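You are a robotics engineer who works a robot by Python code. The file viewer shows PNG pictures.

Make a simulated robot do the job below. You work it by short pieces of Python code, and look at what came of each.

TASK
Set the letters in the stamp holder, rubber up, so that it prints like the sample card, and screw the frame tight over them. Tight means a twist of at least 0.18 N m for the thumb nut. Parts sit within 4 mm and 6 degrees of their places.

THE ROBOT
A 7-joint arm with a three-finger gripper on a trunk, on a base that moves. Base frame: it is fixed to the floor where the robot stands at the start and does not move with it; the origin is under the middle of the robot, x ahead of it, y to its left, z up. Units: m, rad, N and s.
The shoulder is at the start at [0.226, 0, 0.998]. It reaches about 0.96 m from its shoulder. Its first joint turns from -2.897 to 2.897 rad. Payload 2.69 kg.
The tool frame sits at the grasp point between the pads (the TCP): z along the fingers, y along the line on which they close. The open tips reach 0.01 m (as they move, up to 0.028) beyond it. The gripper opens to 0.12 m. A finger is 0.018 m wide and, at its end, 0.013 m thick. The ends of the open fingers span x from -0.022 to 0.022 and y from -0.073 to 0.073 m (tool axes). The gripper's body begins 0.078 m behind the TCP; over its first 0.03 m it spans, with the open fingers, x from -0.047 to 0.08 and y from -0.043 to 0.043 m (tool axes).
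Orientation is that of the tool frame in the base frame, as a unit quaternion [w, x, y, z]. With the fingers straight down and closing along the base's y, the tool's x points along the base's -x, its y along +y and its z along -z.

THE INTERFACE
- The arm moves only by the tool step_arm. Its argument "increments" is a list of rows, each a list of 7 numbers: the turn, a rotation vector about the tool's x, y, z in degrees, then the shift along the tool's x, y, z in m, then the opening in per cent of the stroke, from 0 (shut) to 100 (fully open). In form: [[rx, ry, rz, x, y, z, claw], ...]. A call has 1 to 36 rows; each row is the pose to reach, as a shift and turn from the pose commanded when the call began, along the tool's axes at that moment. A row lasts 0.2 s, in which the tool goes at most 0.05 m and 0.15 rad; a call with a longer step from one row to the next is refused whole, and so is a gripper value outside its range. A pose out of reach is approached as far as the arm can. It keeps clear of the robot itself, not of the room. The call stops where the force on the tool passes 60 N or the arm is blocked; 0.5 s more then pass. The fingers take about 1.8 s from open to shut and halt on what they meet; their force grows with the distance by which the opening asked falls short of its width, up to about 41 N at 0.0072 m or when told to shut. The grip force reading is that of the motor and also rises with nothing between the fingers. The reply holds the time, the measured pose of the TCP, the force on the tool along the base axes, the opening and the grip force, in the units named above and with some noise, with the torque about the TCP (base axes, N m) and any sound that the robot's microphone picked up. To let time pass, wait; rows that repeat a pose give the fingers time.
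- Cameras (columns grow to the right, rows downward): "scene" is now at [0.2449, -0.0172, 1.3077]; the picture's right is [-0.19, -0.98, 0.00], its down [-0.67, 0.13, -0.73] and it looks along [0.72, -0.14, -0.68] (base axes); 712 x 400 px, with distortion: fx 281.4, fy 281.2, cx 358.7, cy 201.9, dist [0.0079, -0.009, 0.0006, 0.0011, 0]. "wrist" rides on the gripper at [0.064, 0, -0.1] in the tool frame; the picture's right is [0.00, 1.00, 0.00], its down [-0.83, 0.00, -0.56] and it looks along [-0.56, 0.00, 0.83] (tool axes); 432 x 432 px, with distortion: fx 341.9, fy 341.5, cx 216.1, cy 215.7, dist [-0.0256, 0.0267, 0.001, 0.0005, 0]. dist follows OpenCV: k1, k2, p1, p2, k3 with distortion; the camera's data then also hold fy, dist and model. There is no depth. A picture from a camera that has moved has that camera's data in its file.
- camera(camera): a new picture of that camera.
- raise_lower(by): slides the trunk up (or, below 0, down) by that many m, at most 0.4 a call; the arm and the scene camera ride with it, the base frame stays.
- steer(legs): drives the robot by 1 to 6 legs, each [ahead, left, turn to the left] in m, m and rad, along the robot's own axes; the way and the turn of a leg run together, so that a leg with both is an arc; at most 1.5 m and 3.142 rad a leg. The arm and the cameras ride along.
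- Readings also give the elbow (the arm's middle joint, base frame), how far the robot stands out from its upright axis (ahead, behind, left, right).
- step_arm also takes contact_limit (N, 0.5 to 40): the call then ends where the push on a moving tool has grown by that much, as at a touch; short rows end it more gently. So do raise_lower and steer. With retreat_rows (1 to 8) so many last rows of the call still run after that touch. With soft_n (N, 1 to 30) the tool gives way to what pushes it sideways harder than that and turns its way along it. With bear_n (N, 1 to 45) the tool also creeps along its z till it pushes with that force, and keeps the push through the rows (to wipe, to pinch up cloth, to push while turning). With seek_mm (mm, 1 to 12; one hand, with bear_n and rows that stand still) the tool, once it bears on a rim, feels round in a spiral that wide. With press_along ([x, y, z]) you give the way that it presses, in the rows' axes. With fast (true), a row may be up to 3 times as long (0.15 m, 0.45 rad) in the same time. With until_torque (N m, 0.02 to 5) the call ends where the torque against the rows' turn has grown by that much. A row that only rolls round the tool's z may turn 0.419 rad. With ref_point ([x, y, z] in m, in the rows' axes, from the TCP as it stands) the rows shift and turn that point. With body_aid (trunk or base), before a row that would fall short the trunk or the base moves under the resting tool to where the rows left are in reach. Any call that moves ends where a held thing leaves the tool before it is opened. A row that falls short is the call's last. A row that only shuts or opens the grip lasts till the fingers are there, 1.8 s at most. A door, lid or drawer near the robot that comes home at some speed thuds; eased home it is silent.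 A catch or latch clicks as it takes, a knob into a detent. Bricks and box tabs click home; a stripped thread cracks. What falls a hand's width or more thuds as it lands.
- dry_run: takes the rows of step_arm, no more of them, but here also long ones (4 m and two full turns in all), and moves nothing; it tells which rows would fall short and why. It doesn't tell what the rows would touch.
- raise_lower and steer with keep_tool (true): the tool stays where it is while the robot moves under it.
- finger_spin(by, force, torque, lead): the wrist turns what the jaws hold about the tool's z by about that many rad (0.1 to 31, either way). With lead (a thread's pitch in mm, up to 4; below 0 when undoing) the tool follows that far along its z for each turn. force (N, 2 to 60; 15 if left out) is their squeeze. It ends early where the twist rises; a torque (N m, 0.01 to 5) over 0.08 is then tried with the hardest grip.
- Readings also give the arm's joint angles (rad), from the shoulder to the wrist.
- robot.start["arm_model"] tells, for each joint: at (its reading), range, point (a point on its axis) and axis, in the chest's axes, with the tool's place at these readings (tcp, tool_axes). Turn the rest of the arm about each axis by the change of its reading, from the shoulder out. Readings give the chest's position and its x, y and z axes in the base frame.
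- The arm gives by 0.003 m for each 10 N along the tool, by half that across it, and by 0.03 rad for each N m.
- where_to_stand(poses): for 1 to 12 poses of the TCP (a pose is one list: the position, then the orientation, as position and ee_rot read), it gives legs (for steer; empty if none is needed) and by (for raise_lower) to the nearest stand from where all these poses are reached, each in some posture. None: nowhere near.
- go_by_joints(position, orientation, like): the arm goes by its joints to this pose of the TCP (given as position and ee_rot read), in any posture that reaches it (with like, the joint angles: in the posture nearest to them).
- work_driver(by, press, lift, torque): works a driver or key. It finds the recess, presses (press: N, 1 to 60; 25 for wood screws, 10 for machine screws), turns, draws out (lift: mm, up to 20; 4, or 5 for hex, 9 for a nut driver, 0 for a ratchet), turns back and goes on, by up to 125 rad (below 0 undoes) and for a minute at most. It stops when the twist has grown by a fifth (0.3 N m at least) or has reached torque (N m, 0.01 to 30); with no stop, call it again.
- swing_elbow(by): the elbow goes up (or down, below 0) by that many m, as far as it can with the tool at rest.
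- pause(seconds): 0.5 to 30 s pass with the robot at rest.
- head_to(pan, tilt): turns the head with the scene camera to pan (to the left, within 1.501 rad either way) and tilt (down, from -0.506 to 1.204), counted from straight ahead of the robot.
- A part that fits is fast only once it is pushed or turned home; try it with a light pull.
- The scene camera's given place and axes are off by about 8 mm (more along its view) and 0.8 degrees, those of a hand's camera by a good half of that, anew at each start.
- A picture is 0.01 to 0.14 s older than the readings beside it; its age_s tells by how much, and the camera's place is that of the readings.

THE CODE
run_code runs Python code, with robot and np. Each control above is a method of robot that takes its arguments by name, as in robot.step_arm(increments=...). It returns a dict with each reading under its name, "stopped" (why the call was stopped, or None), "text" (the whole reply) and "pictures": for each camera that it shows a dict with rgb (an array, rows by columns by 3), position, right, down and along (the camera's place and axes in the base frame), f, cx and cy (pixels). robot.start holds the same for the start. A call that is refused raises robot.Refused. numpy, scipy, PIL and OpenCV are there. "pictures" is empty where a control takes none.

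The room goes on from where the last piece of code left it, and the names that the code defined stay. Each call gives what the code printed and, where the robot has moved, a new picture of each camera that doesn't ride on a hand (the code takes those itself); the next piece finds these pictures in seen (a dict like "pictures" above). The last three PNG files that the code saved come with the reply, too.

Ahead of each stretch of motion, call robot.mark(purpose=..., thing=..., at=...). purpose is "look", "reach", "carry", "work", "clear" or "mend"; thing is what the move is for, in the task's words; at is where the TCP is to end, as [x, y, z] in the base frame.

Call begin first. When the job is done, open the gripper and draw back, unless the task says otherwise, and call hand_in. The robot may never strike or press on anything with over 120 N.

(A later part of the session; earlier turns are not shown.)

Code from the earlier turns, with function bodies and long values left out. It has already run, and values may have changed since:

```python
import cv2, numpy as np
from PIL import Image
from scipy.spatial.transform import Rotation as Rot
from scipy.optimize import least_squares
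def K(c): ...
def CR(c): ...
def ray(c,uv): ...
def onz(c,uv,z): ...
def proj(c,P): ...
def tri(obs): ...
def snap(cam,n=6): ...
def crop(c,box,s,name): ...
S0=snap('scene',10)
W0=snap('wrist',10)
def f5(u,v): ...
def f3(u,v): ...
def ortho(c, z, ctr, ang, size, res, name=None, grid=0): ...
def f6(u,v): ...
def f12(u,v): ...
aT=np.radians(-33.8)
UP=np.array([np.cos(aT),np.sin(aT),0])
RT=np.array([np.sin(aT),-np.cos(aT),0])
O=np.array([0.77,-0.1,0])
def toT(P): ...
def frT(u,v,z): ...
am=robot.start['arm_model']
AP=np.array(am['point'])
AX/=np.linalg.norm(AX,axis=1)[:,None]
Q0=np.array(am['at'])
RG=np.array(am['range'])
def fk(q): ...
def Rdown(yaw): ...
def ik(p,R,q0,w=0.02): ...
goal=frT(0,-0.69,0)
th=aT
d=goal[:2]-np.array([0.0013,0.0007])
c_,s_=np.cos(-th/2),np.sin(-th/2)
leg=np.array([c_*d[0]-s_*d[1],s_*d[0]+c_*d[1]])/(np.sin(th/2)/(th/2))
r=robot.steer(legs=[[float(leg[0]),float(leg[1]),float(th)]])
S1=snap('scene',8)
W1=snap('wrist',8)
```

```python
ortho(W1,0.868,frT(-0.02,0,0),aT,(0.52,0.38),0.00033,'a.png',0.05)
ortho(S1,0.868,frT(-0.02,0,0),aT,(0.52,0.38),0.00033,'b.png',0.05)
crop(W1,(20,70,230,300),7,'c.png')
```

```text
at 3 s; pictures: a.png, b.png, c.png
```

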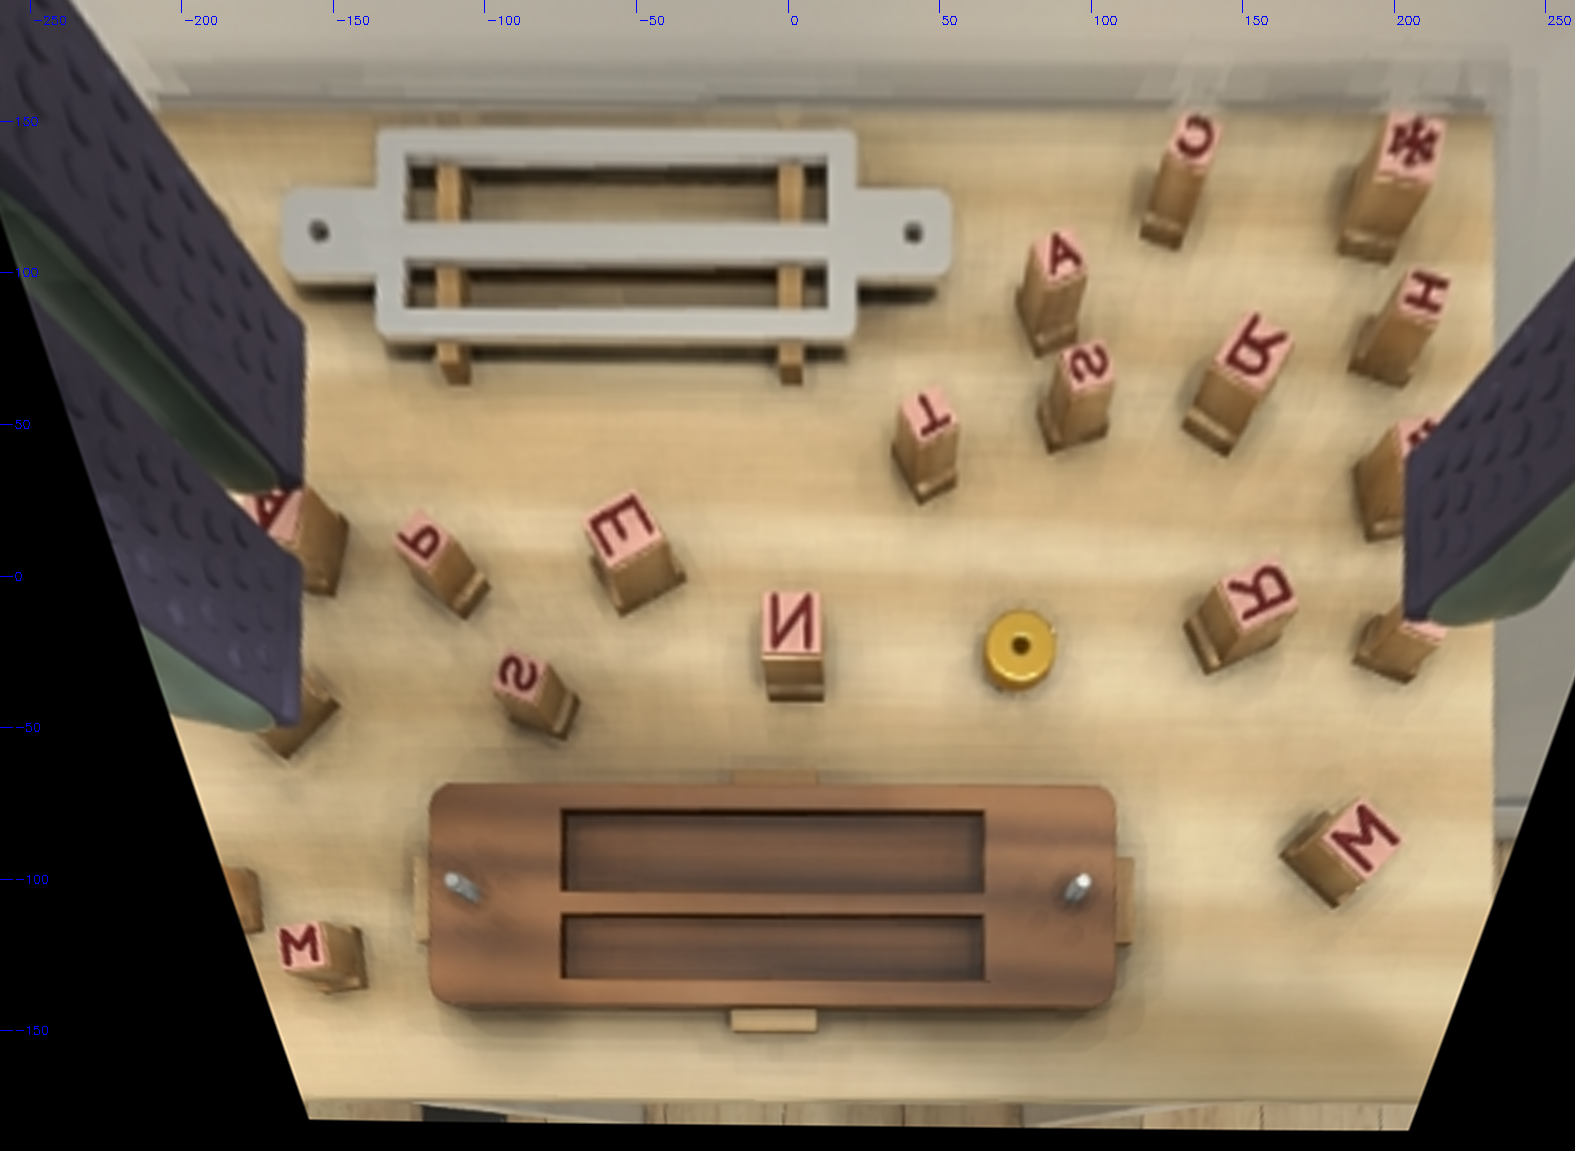

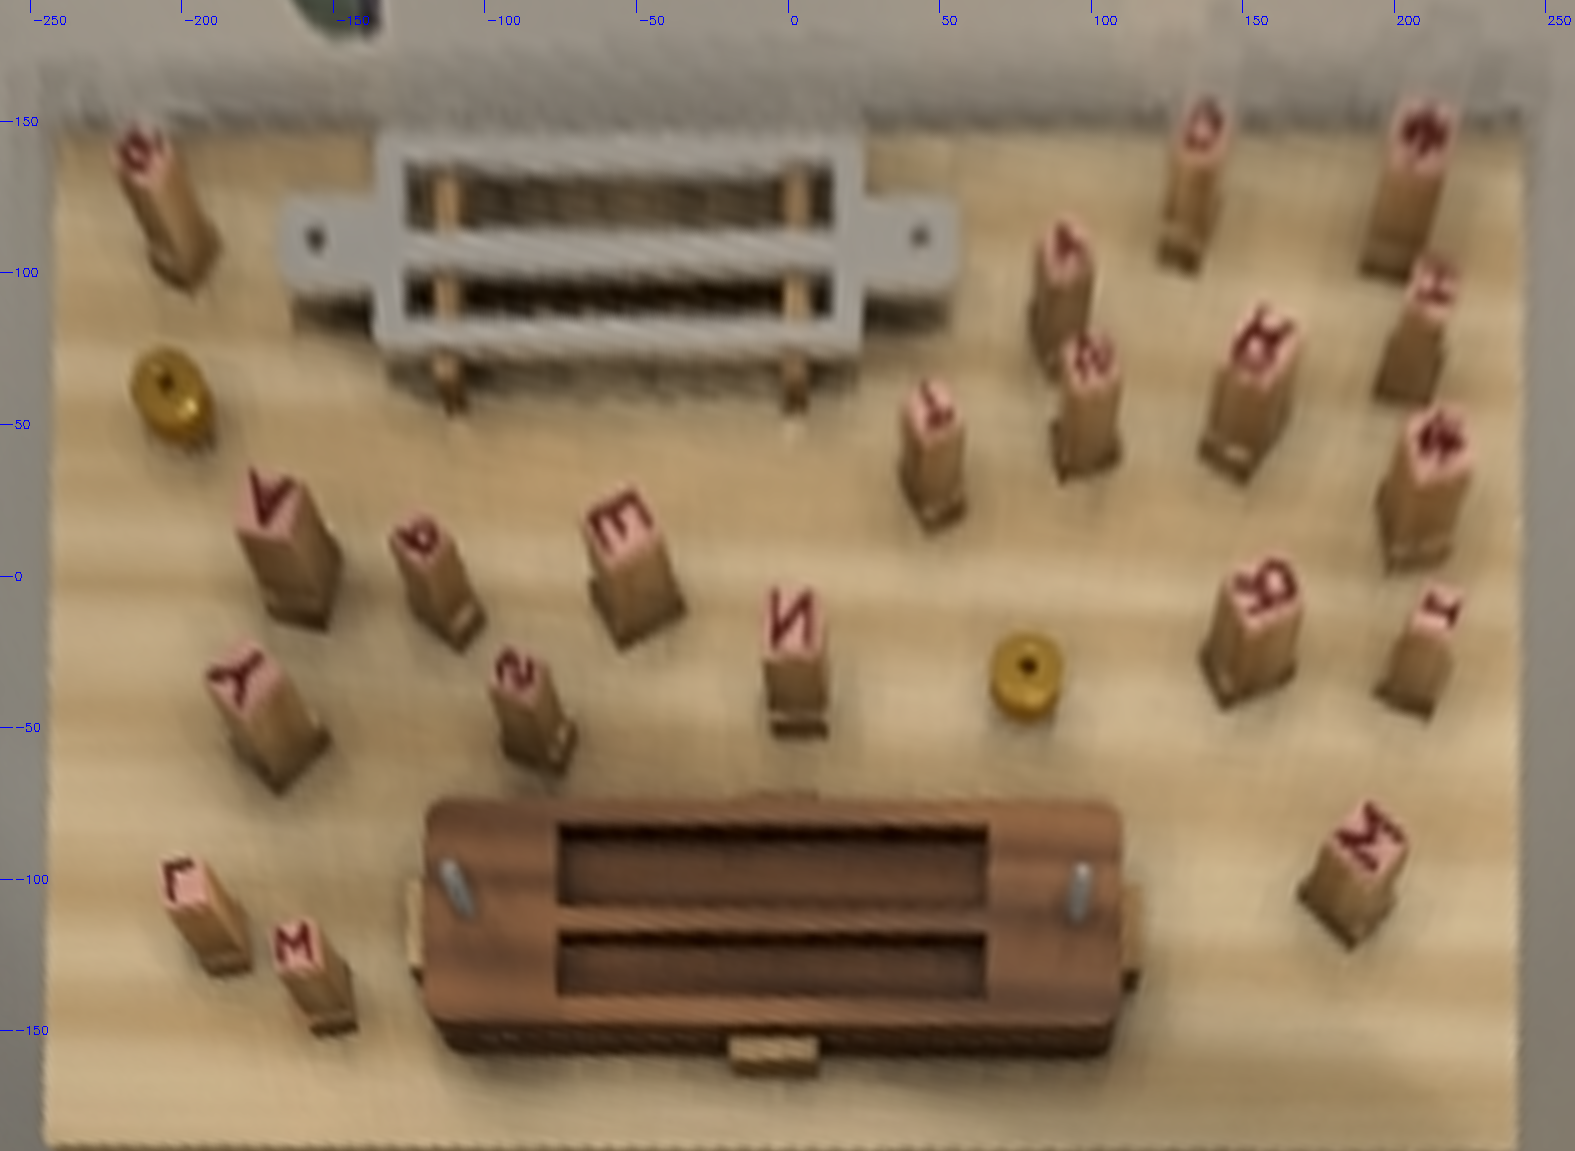

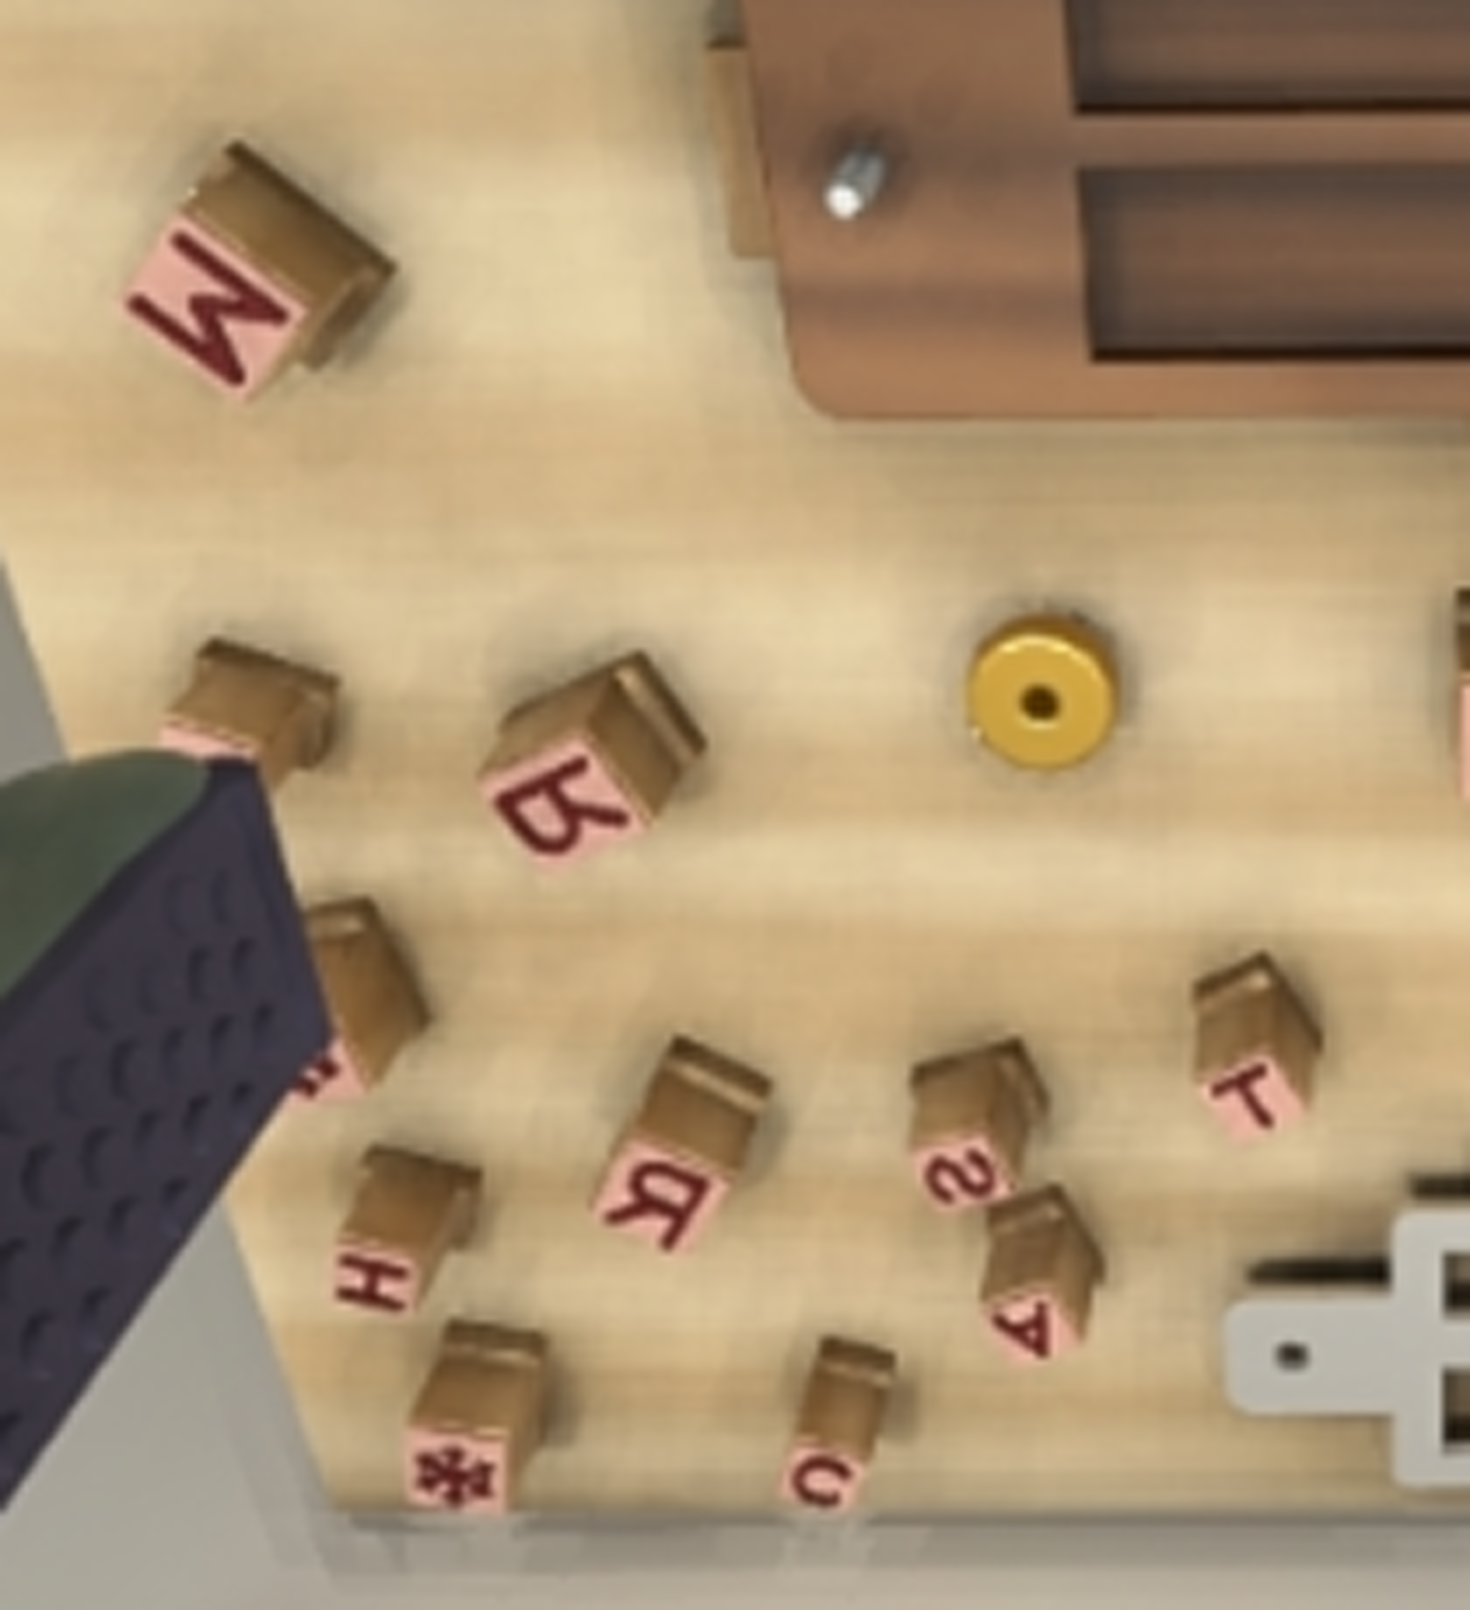

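```python
for a,b in [((165,1175),(690,1098)),((130,1165),(648,1098)),((203,1188),(731,1098)),((440,1161),(971,1001))]:
    X,e=tri([(W0,f3(*a)),(W1,f3(*b))]); print('card',toT(X),e)
for n,a,b in [('nut1',(283,626),(506,511)),('hole1',(238,868),(613,791)),('hole2',(593,1016),(1060,788)),('stud1',(318,467),(422,295)),('stud2',(778,724),(1064,290)),('slot',(678,711),(944,362)),('slot',(374,544),(527,364)),('slot',(757,615),(970,183)),('slot',(445,428),(513,184))]:
    X,e=tri([(W0,f3(*a)),(W1,f3(*b))]); print(n,toT(X),e)
def oT(px,py): return ((px-787.5)*0.00033-0.02,(575.5-py)*0.00033)
# name: pixel in ortho, direction of the glyph's top (deg, counter-clockwise from table-up), big?
L0={'M':(1364,838,135,1),'E':(622,526,120,1),'R1':(1260,597,-65,1),'R2':(1255,347,150,1),'Y':(242,680,135,1),'F1':(1413,142,-10,1),'F2':(1432,440,15,1),
    'c':(1195,135,-15,0),'h':(1425,292,75,0),'r':(145,152,35,0),'i':(1436,610,70,0),'s1':(1088,363,105,0),'t':(931,413,-150,0),'m':(301,946,3,0),'a':(1063,253,-155,0),'s2':(518,672,70,0),
    'xN':(792,622,0,1),'xP':(421,540,-135,0),'xA':(270,500,165,1),'xL':(186,880,180,0)}
def topness(c):
    im=np.array(c['rgb'],np.float32); s=im.sum(2)+1
    return (im[...,1]-im[...,2])/s,(im[...,0]-im[...,1])/s
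tiles=[]
for n,(px,py,a,big) in L0.items():
    u,v=oT(px,py)
    row=[ortho(c,0.868,frT(u,v,0),aT+np.radians(a),(0.036,0.036),0.00024) for c in (W1,W0)]
    t=np.vstack(row); cv2.putText(t,n,(2,14),0,0.5,(0,0,255),2); tiles.append(t)
Image.fromarray(np.vstack([np.hstack(tiles[:10]),np.hstack(tiles[10:])])).save('a.png')
```

```text
card [-0.0095  0.1922  0.9652] [array([ 0.5, -0.2]), array([-0.3,  0.4])]
card [0.0071 0.184  0.97  ] [array([ 0.1, -0.1]), array([-0.1,  0.1])]
card [-0.0258  0.1871  0.9685] [array([ 0.3, -0.2]), array([-0.2,  0.3])]
card [-0.1349  0.192   0.9196] [array([ 0.2, -0. ]), array([-0.2,  0.1])]
nut1 [ 0.0595 -0.0134  0.848 ] [array([-0.3,  0. ]), array([ 0.2, -0.2])]
hole1 [0.0224 0.1264 0.8532] [array([ 0., -0.]), array([-0.,  0.])]
hole2 [-0.1837  0.1288  0.8511] [array([-0., -0.]), array([ 0., -0.])]
stud1 [ 0.0757 -0.1026  0.874 ] [array([-0.3,  0. ]), array([ 0.3, -0.2])]
stud2 [-0.129 -0.102  0.873] [array([-0.3, -0.1]), array([ 0.4, -0.2])]
slot [-0.0998 -0.0724  0.8535] [array([-0.3, -0. ]), array([ 0.4, -0.2])]
slot [ 0.0456 -0.0741  0.8556] [array([-0.8,  0.1]), array([ 0.7, -0.5])]
slot [-0.0995 -0.1302  0.852 ] [array([0.1, 0. ]), array([-0.1,  0. ])]
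slot [ 0.0453 -0.1329  0.8586] [array([-1.,  0.]), array([ 0.9, -0.7])]
at 3 s; pictures: a.png
```

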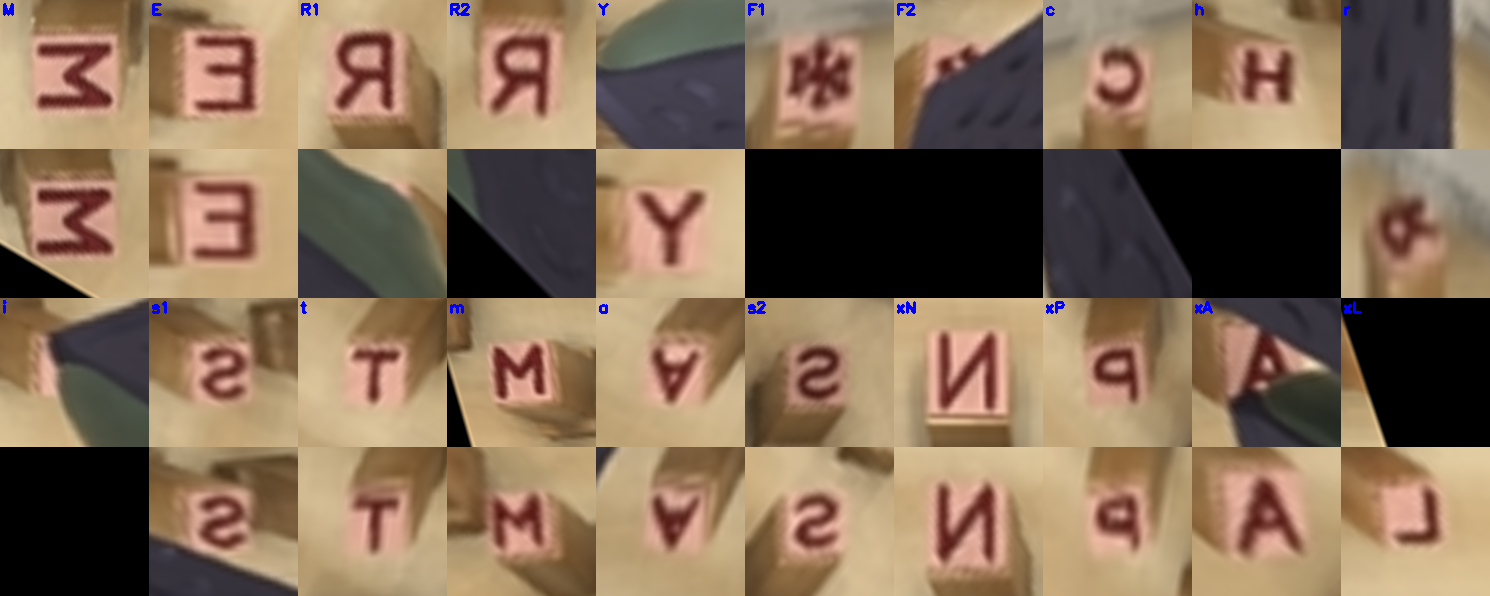

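```python
from scipy.spatial.transform import Slerp
L0['M']=(1364,838,45,1); L0['a']=(1063,253,25,0); L0['r']=(145,152,155,0)
def q2R(q): return Rot.from_quat([q[1],q[2],q[3],q[0]]).as_matrix()
def Rt(a,rx=0,ry=0):
    return Rdown(aT+np.radians(a+90))@Rot.from_rotvec(np.radians([rx,ry,0])).as_matrix()
def angs(R):
    y=R[:,1]; a=np.degrees(np.arctan2(y[1],y[0])-aT); a=(a+180)%360-180
    e=np.degrees(Rot.from_matrix(Rt(a).T@R).as_rotvec()); return np.array([a+0,e[0],e[1]])
def snap(cam='wrist',n=8):
    rs=[robot.camera(camera=cam) for i in range(n)]
    ps=[r['pictures'][cam] for r in rs]
    c=dict(ps[-1]); c['rgb']=np.mean([p['rgb'].astype(np.float32) for p in ps],0)
    for k in('position','right','down','along'): c[k]=np.mean([p[k] for p in ps],0)
    c['sd']=np.std([p['position'] for p in ps],0); c['sdr']=np.std([p['right'] for p in ps],0)
    U,S,Vt=np.linalg.svd(CR(c)); R=U@Vt
    c['right'],c['down'],c['along']=R[:,0],R[:,1],R[:,2]
    return c
t=snap('wrist',12); print(t['sd'],t['sdr'],t['position'],CR(t),W1['position'],CR(W1))
print(robot.camera(camera='wrist').keys())
LAST=r
Rm=q2R(r['ee_rot']); print('cam in tool',Rm.T@(t['position']-np.array(r['position'])),Rm.T@CR(t))
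```

```text
[0. 0. 0.] [0. 0. 0.] [0.6113 0.0026 1.2069] [[ 0.5643  0.6858  0.4597]
 [ 0.8256 -0.4693 -0.3132]
 [ 0.0009  0.5563 -0.831 ]] [0.6113 0.0026 1.2069] [[ 0.5643  0.6858  0.4597]
 [ 0.8256 -0.4693 -0.3132]
 [ 0.0009  0.5563 -0.831 ]]
dict_keys(['stopped', 'text', 'taken', 'pictures'])
cam in tool [ 0.0656 -0.0011 -0.0999] [[ 0.0035 -0.831  -0.5563]
 [ 1.      0.0024  0.0027]
 [-0.0009 -0.5563  0.831 ]]
at 3 s; pictures: none, as the robot has not moved
```

```python
CIT_R=np.array([[0.0040,-0.8308,-0.5566],[1,0.0027,0.0029],[-0.0009,-0.5566,0.8308]]); U,S_,Vt=np.linalg.svd(CIT_R); CIT_R=U@Vt
CIT_p=np.array([0.0645,-0.0014,-0.0998])
def toolof(c):
    R=CR(c)@CIT_R.T; return c['position']-R@CIT_p,R
def here():
    c=snap('wrist',1); return toolof(c)
LOG=[]
def path_rows(p0,R0,g0,wps,vmax=0.035,wmax=0.135,blend=0.02):
    # wps: list of (p,R,g[,vmax]); corners are rounded by smoothing in time
    P=[np.array(p0)];Rs=[R0];G=[g0];T=[0]
    for w in wps:
        p,R,g=w[:3]; v=w[3] if len(w)>3 else vmax
        dt=max(np.linalg.norm(p-P[-1])/v,Rot.from_matrix(Rs[-1].T@R).magnitude()/wmax,1e-3)
        P.append(np.array(p));Rs.append(R);G.append(g);T.append(T[-1]+dt)
    T=np.array(T);P=np.array(P)
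    rv=[np.zeros(3)]
    sl=Slerp(T,Rot.from_matrix(np.array(Rs)))
    n=max(1,int(np.ceil(T[-1]-1e-6)))
    h=blend
    ease=1.0 if T[-1]>2.5 else 0.0
    n=max(1,int(np.ceil(T[-1]+ease)))
    rows=[]
    for k in range(1,n+1):
        tc=k*(T[-1]+ease)/n-ease/2
        ts=np.clip(tc+np.linspace(-ease/2,ease/2,9),0,T[-1])
        p=np.array([np.interp(ts,T,P[:,i]).mean() for i in range(3)])
        R=sl(ts).mean().as_matrix(); g=np.interp(ts,T,G).mean()
        rows.append(list(np.degrees(Rot.from_matrix(R0.T@R).as_rotvec()))+list(R0.T@(p-p0))+[float(np.clip(g/1.2*1000,0,100))])
    return [[float(x) for x in r_] for r_ in rows]
GR=0.12
def go(wps,extra=0,dry=False,quiet=False,**kw):
    global GR,LAST
    p0,R0=here()
    pk={k:kw.pop(k) for k in('vmax','wmax') if k in kw}
    rows=path_rows(p0,R0,GR,wps,**pk); rows+= [rows[-1]]*extra
    if dry: print(len(rows),robot.dry_run(increments=rows)['text']); return
    r=robot.step_arm(increments=rows,**kw); LAST=r; GR=wps[-1][2]
    p,R=here(); LOG.append((r['position'],r['ee_rot'],p,R,r['joint angles']))
    if not quiet: print('t',r['t'],'stop',r['stopped'],'T',toT(p)*1000,'ang',angs(R).round(2),'err',(R.T@(p-wps[-1][0])*1000).round(2),'rd',((np.array(r['position'])-p)*1000).round(1),'F',r['force'],'w',r['gripper_width'],r['gripper_force'],'q',r['joint angles'],r.get('sound',''))
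    return r
robot.mark(purpose='reach',thing='small letter C',at=list(frT(0.115,0.14,0.88)))
wp=[(frT(0.06,0.0,1.02),Rt(5),0.030)]
go(wp,dry=True)
r=go(wp,extra=1); print(r['text'])
W2=snap();S2=snap('scene')
crop(W2,(0,0,432,432),3,'a.png'); crop(S2,(200,20,440,260),5,'b.png')
```

```text
12 every row is in reach
t 6.0 stop None T [  61.1788    3.2459 1022.1304] ang [ 4.97  0.22 -0.03] err [-1.46  3.12 -2.14] rd [-2.4  1.5 -2.2] F [0.4, 0.2, 0.6] w 0.0304 0.0 q [1.056, 2.021, -1.274, 1.693, -1.073, 1.782, -0.913] 
t: 6.0
position: [0.7363, -0.1511, 1.0199]
ee_rot: [-0.002, 0.861, 0.509, -0.001]
force: [0.4, 0.2, 0.6]
wrist_torque: [-0.02, 0.01, -0.02]
gripper_width: 0.0304
gripper_force: 0.0
joint angles: [1.056, 2.021, -1.274, 1.693, -1.073, 1.782, -0.913]
elbow: [0.3863, -0.173, 1.1648]
joints allow a turn about the tool's z of: [3.84, -2.094]
trunk travel left (down, up): [-0.575, 0.038]
robot x, y, heading: [0.196, 0.278, -0.602]
stands out: [0.738, 0.306, 0.306, 0.336]
chest position: [0.3018, 0.2067, 0.9992]
chest axes: [[0.8224, -0.569, 0.0001], [0.569, 0.8224, 0.0], [-0.0001, 0.0001, 1.0]]
head pan, tilt: [-0.192, 0.75]
at 6 s; pictures: scene, a.png, b.png
```

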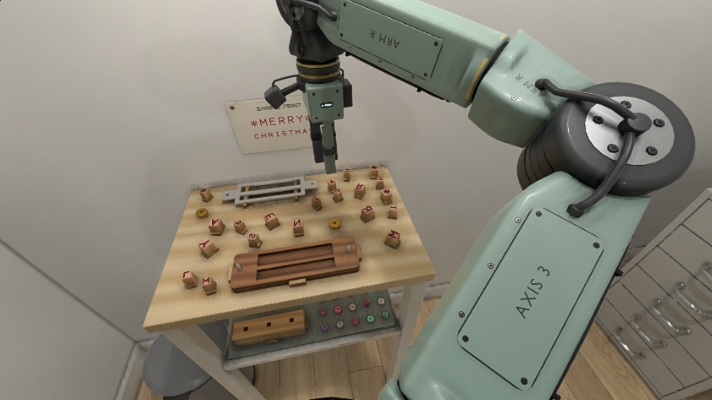

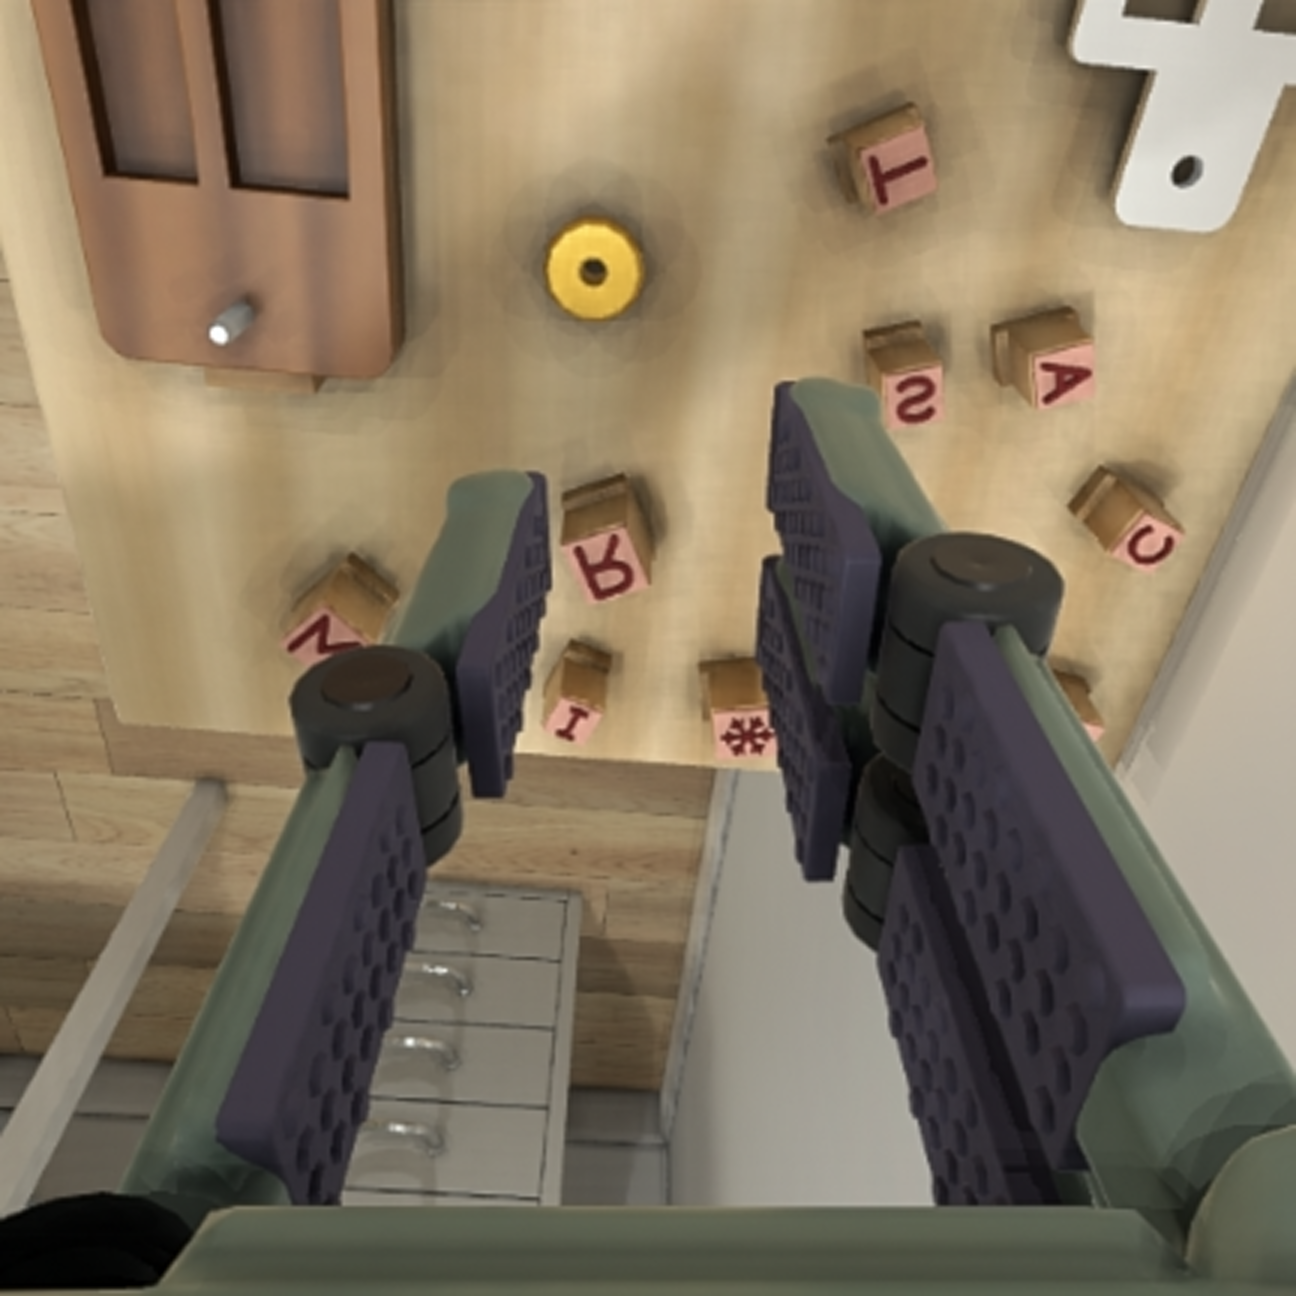

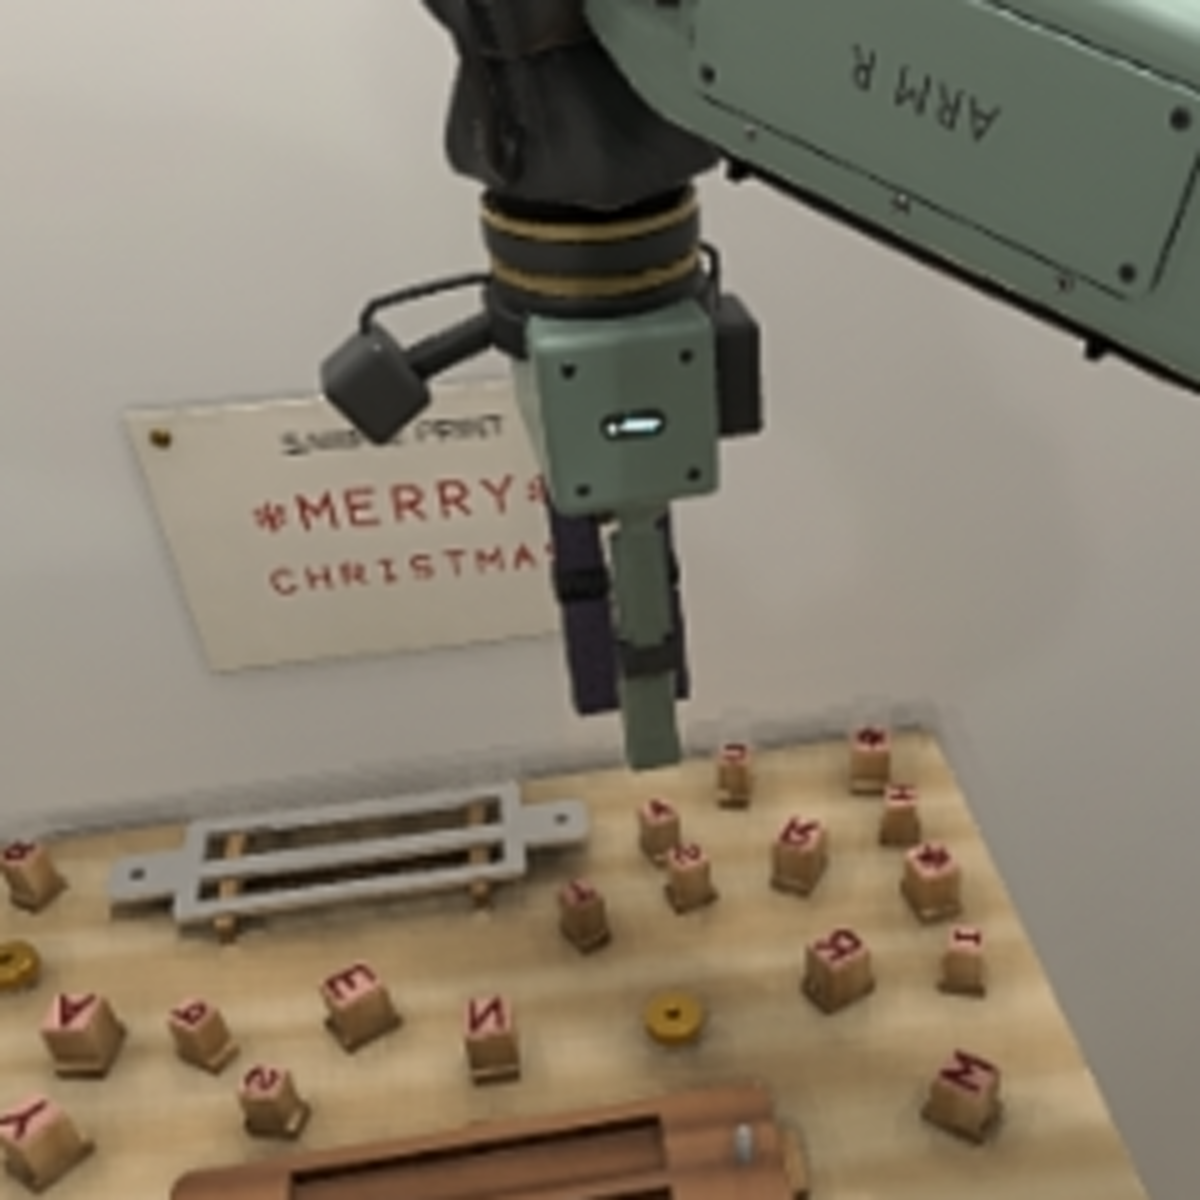

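```python
print(toolof(W2)[0],LOG[-1][2],frT(0.06,0,1.02))
for i in range(4):
    r=robot.pause(seconds=0.5); p,R=here()
    q=np.array(r['joint angles']); pp,RR,_,_=fk(q); C=np.array(r['chest axes']).T
    print(r['t'],r['position'],r['ee_rot'],p,angs(R),C@pp+np.array(r['chest position']),r['chest position'],r['force'])
```

```text
[ 0.7387 -0.1526  1.0221] [ 0.7387 -0.1526  1.0221] [ 0.7366 -0.1499  1.02  ]
6.5 [0.7362, -0.1511, 1.02] [-0.001, 0.861, 0.509, 0.0] [ 0.7386 -0.1527  1.0223] [ 5.0702  0.1775 -0.0563] [ 0.737  -0.1492  1.0207] [0.3019, 0.2066, 0.9992] [-0.3, 0.6, -0.7]
7.0 [0.7362, -0.1511, 1.02] [-0.001, 0.861, 0.509, 0.0] [ 0.7386 -0.1526  1.0223] [ 5.0816  0.182  -0.0639] [ 0.737  -0.1492  1.0207] [0.3019, 0.2066, 0.9992] [0.4, 0.6, 0.2]
7.5 [0.7362, -0.1511, 1.02] [-0.001, 0.861, 0.509, 0.0] [ 0.7386 -0.1527  1.0223] [ 5.0816  0.182  -0.0639] [ 0.737  -0.1492  1.0207] [0.3019, 0.2066, 0.9992] [-0.1, 0.4, -0.7]
8.1 [0.7362, -0.1511, 1.02] [-0.001, 0.861, 0.509, 0.0] [ 0.7386 -0.1527  1.0223] [ 5.0787  0.1818 -0.0571] [ 0.737  -0.1492  1.0207] [0.3019, 0.2066, 0.9992] [0.2, 0.5, 0.9]
at 8 s; pictures: scene
```

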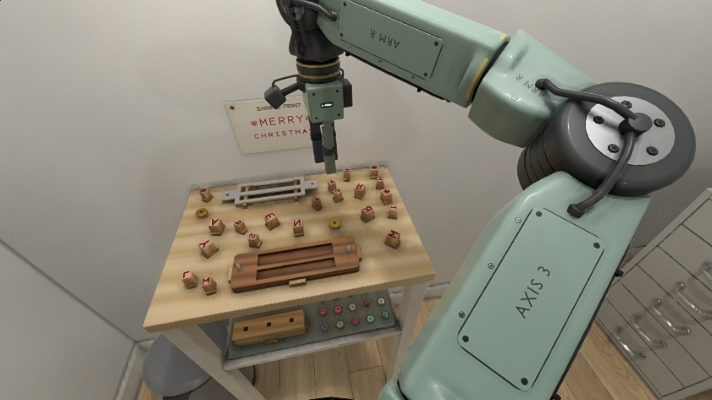

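```python
for c in (S0,S1,S2,seen['scene']): print(c['position'],c['along'],c['right'])
a=S1['rgb'][200:330,140:440].mean(2).astype(np.float32);b=S2['rgb'][200:330,140:440].mean(2).astype(np.float32)
print(cv2.phaseCorrelate(a,b))
crop(W2,(130,110,330,310),7,'a.png')
crop(W1,(0,130,432,400),3,'b.png')
```

```text
[ 0.2449 -0.0172  1.3077] [ 0.7174 -0.1393 -0.6826] [-0.1906 -0.9817  0.    ]
[0.3896 0.1226 1.3077] [ 0.5107 -0.5227 -0.6826] [-0.7153 -0.6988 -0.0001]
[0.3897 0.1229 1.3084] [ 0.5107 -0.5228 -0.6825] [-0.7153 -0.6988 -0.    ]
[0.3897 0.1228 1.3084] [ 0.5107 -0.5228 -0.6826] [-0.7153 -0.6988  0.    ]
((0.06647076329261381, 0.6456857889065191), 0.9047646384533541)
at 8 s; pictures: a.png, b.png
```

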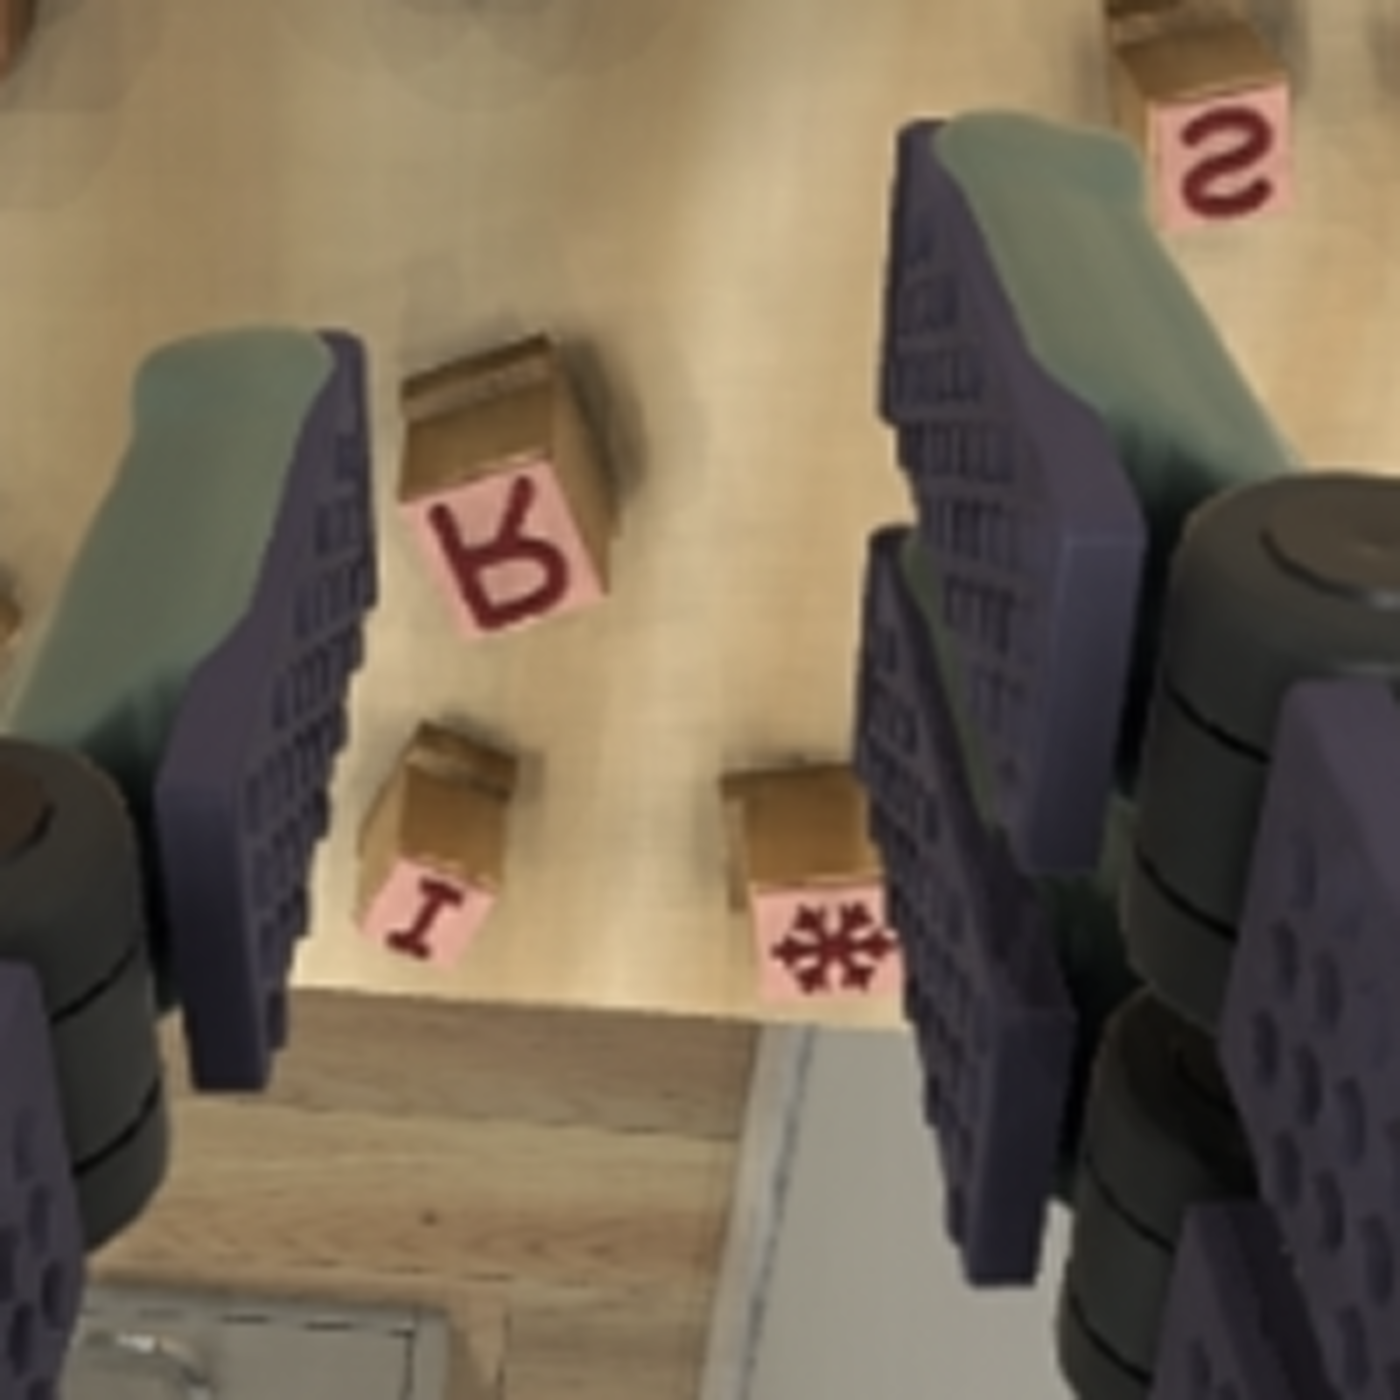

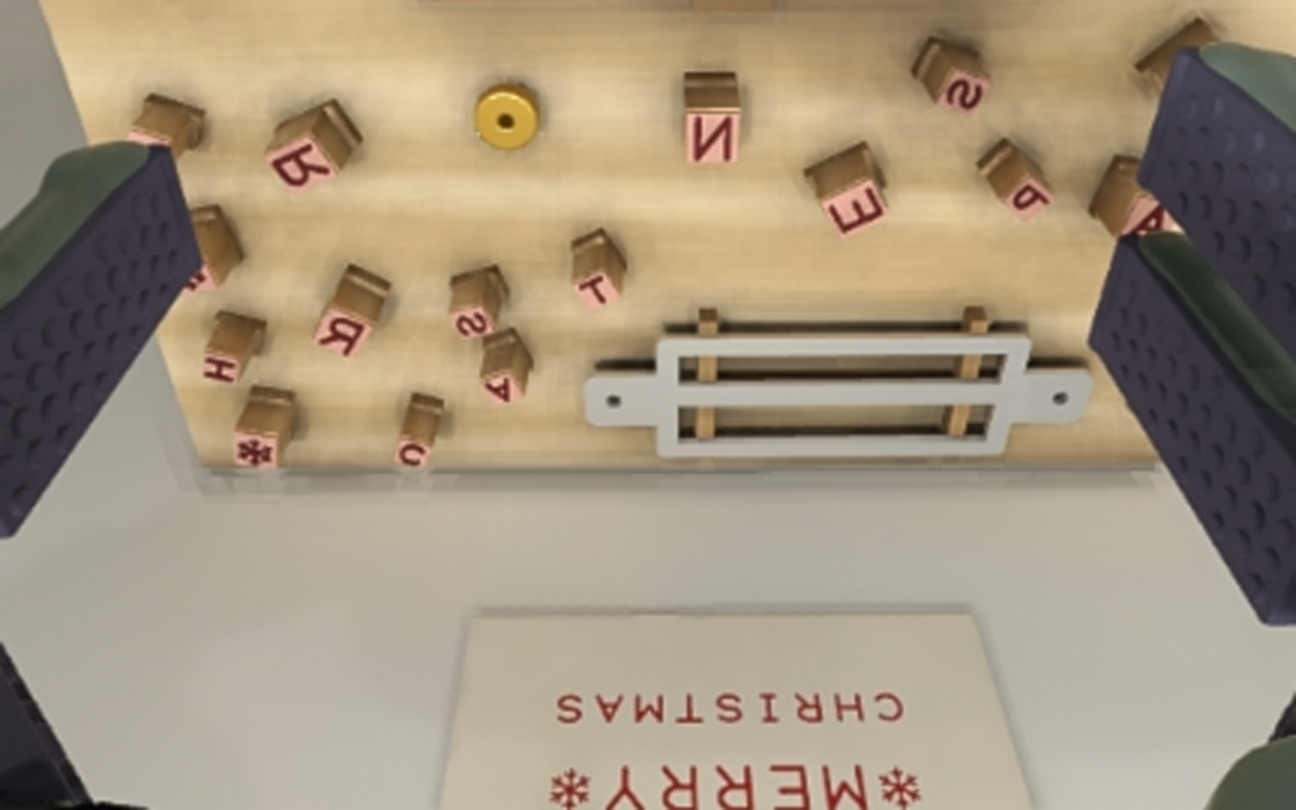

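```python
def f7(u,v): return ((u+.5)/7-.5+130,(v+.5)/7-.5+110)
NOM=dict(W2); 
def camtool(x):
    R=Rot.from_rotvec(x[3:6]).as_matrix()@CIT_R
    c=dict(W2); c['position']=CIT_p+x[:3]; c['right'],c['down'],c['along']=R[:,0],R[:,1],R[:,2]; return c
xs=[0.009,-0.009,0.022,0.004,-0.004,-0.022]; sg=[-1,-1,1,1,1,1]
o1=np.array([f3(*q) for q in [(167,536),(201,657),(1177,439),(1139,575),(1120,628),(1088,735)]])
o2=np.array([f7(*q) for q in [(364,332),(378,607),(896,122),(879,413),(868,533),(855,777)]])
def f(x):
    c=camtool(x)
    P1=[(a,s*(0.06+x[7]),0.010) for a,s in zip(xs,sg)];P2=[(a,s*(0.0152+x[8]),x[6]) for a,s in zip(xs,sg)]
    return np.r_[(proj(c,P1)-o1).ravel(),(proj(c,P2)-o2).ravel(),x[3:6]/0.007*0.5,x[:3]/0.004*0.5,x[7:9]/0.001*0.5]
s=least_squares(f,np.r_[np.zeros(6),0.027,0,0]); print(s.x*1000,s.fun.round(1))
for o in (o1,o2):
    c=camtool(s.x); d=ray(c,o)
    t=(np.array(sg)*(0.06+s.x[7] if o is o1 else 0.0152+s.x[8])-c['position'][1])/d[:,1]
    print((c['position']+d*t[:,None])*1000)
```

```text
[ 2.453   0.142  -1.6316  0.4633  1.9291  0.6883 28.2785  0.0218  0.0393] [-0.1 -0.1  0.2  0.1  0.5 -0.3 -0.6 -0.4  0.3 -0.1 -0.2  0.5 -0.2  0.7 -0.  -0.7  0.4  0.1 -0.2  0.4  0.1  0.  -0.5 -0.4  0.   0.1  0.   0.3  0.  -0.2  0.
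  0. ]
[[  8.9495 -60.0218  10.0347]
 [ -8.8412 -60.0218   9.8474]
 [ 21.7798  60.0218  10.2898]
 [  4.1058  60.0218   9.5301]
 [ -4.162   60.0218  10.1817]
 [-21.7156  60.0218  10.0086]]
[[  8.9935 -15.2393  29.0141]
 [ -9.2769 -15.2393  28.1492]
 [ 21.6513  15.2393  29.444 ]
 [  4.4865  15.2393  27.6409]
 [ -4.2272  15.2393  28.7367]
 [-20.9006  15.2393  26.3389]]
at 8 s; pictures: none, as the robot has not moved
```

```python
def feat(c):
    if 'feat' in c: return c['feat']
    im=np.array(c['rgb'],np.float32); s=im.sum(2)+1
    gb=(im[...,1]-im[...,2])/s; rg=(im[...,0]-im[...,1])/s
    c['feat']=np.dstack([gb,rg,s/3]); return c['feat']
F=feat(W2)
o=np.dstack([np.clip((F[...,0]+0.05)/0.2,0,1),np.clip(F[...,1]/0.3,0,1)])
Image.fromarray((np.hstack([o[...,0],o[...,1]])*255).astype(np.uint8)).resize((1728,864),Image.BICUBIC).save('a.png')
crop(W2,(265,25,400,200),8,'b.png')
print(W2['rgb'][60,280:316].round().astype(int).tolist())
```

```text
[[93, 73, 50], [94, 73, 49], [89, 69, 46], [83, 63, 41], [87, 67, 42], [117, 94, 66], [126, 101, 69], [130, 102, 70], [142, 109, 80], [143, 104, 82], [156, 112, 97], [108, 59, 51], [86, 34, 31], [87, 34, 32], [90, 38, 34], [112, 62, 55], [127, 77, 69], [146, 98, 86], [161, 113, 100], [165, 117, 103], [170, 122, 106], [173, 124, 108], [173, 125, 106], [175, 127, 109], [178, 130, 111], [179, 130, 112], [179, 131, 112], [178, 130, 111], [178, 129, 110], [179, 130, 110], [181, 132, 111], [177, 134, 109], [164, 129, 99], [161, 135, 101], [162, 140, 106], [163, 142, 107]]
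at 8 s; pictures: a.png, b.png
```

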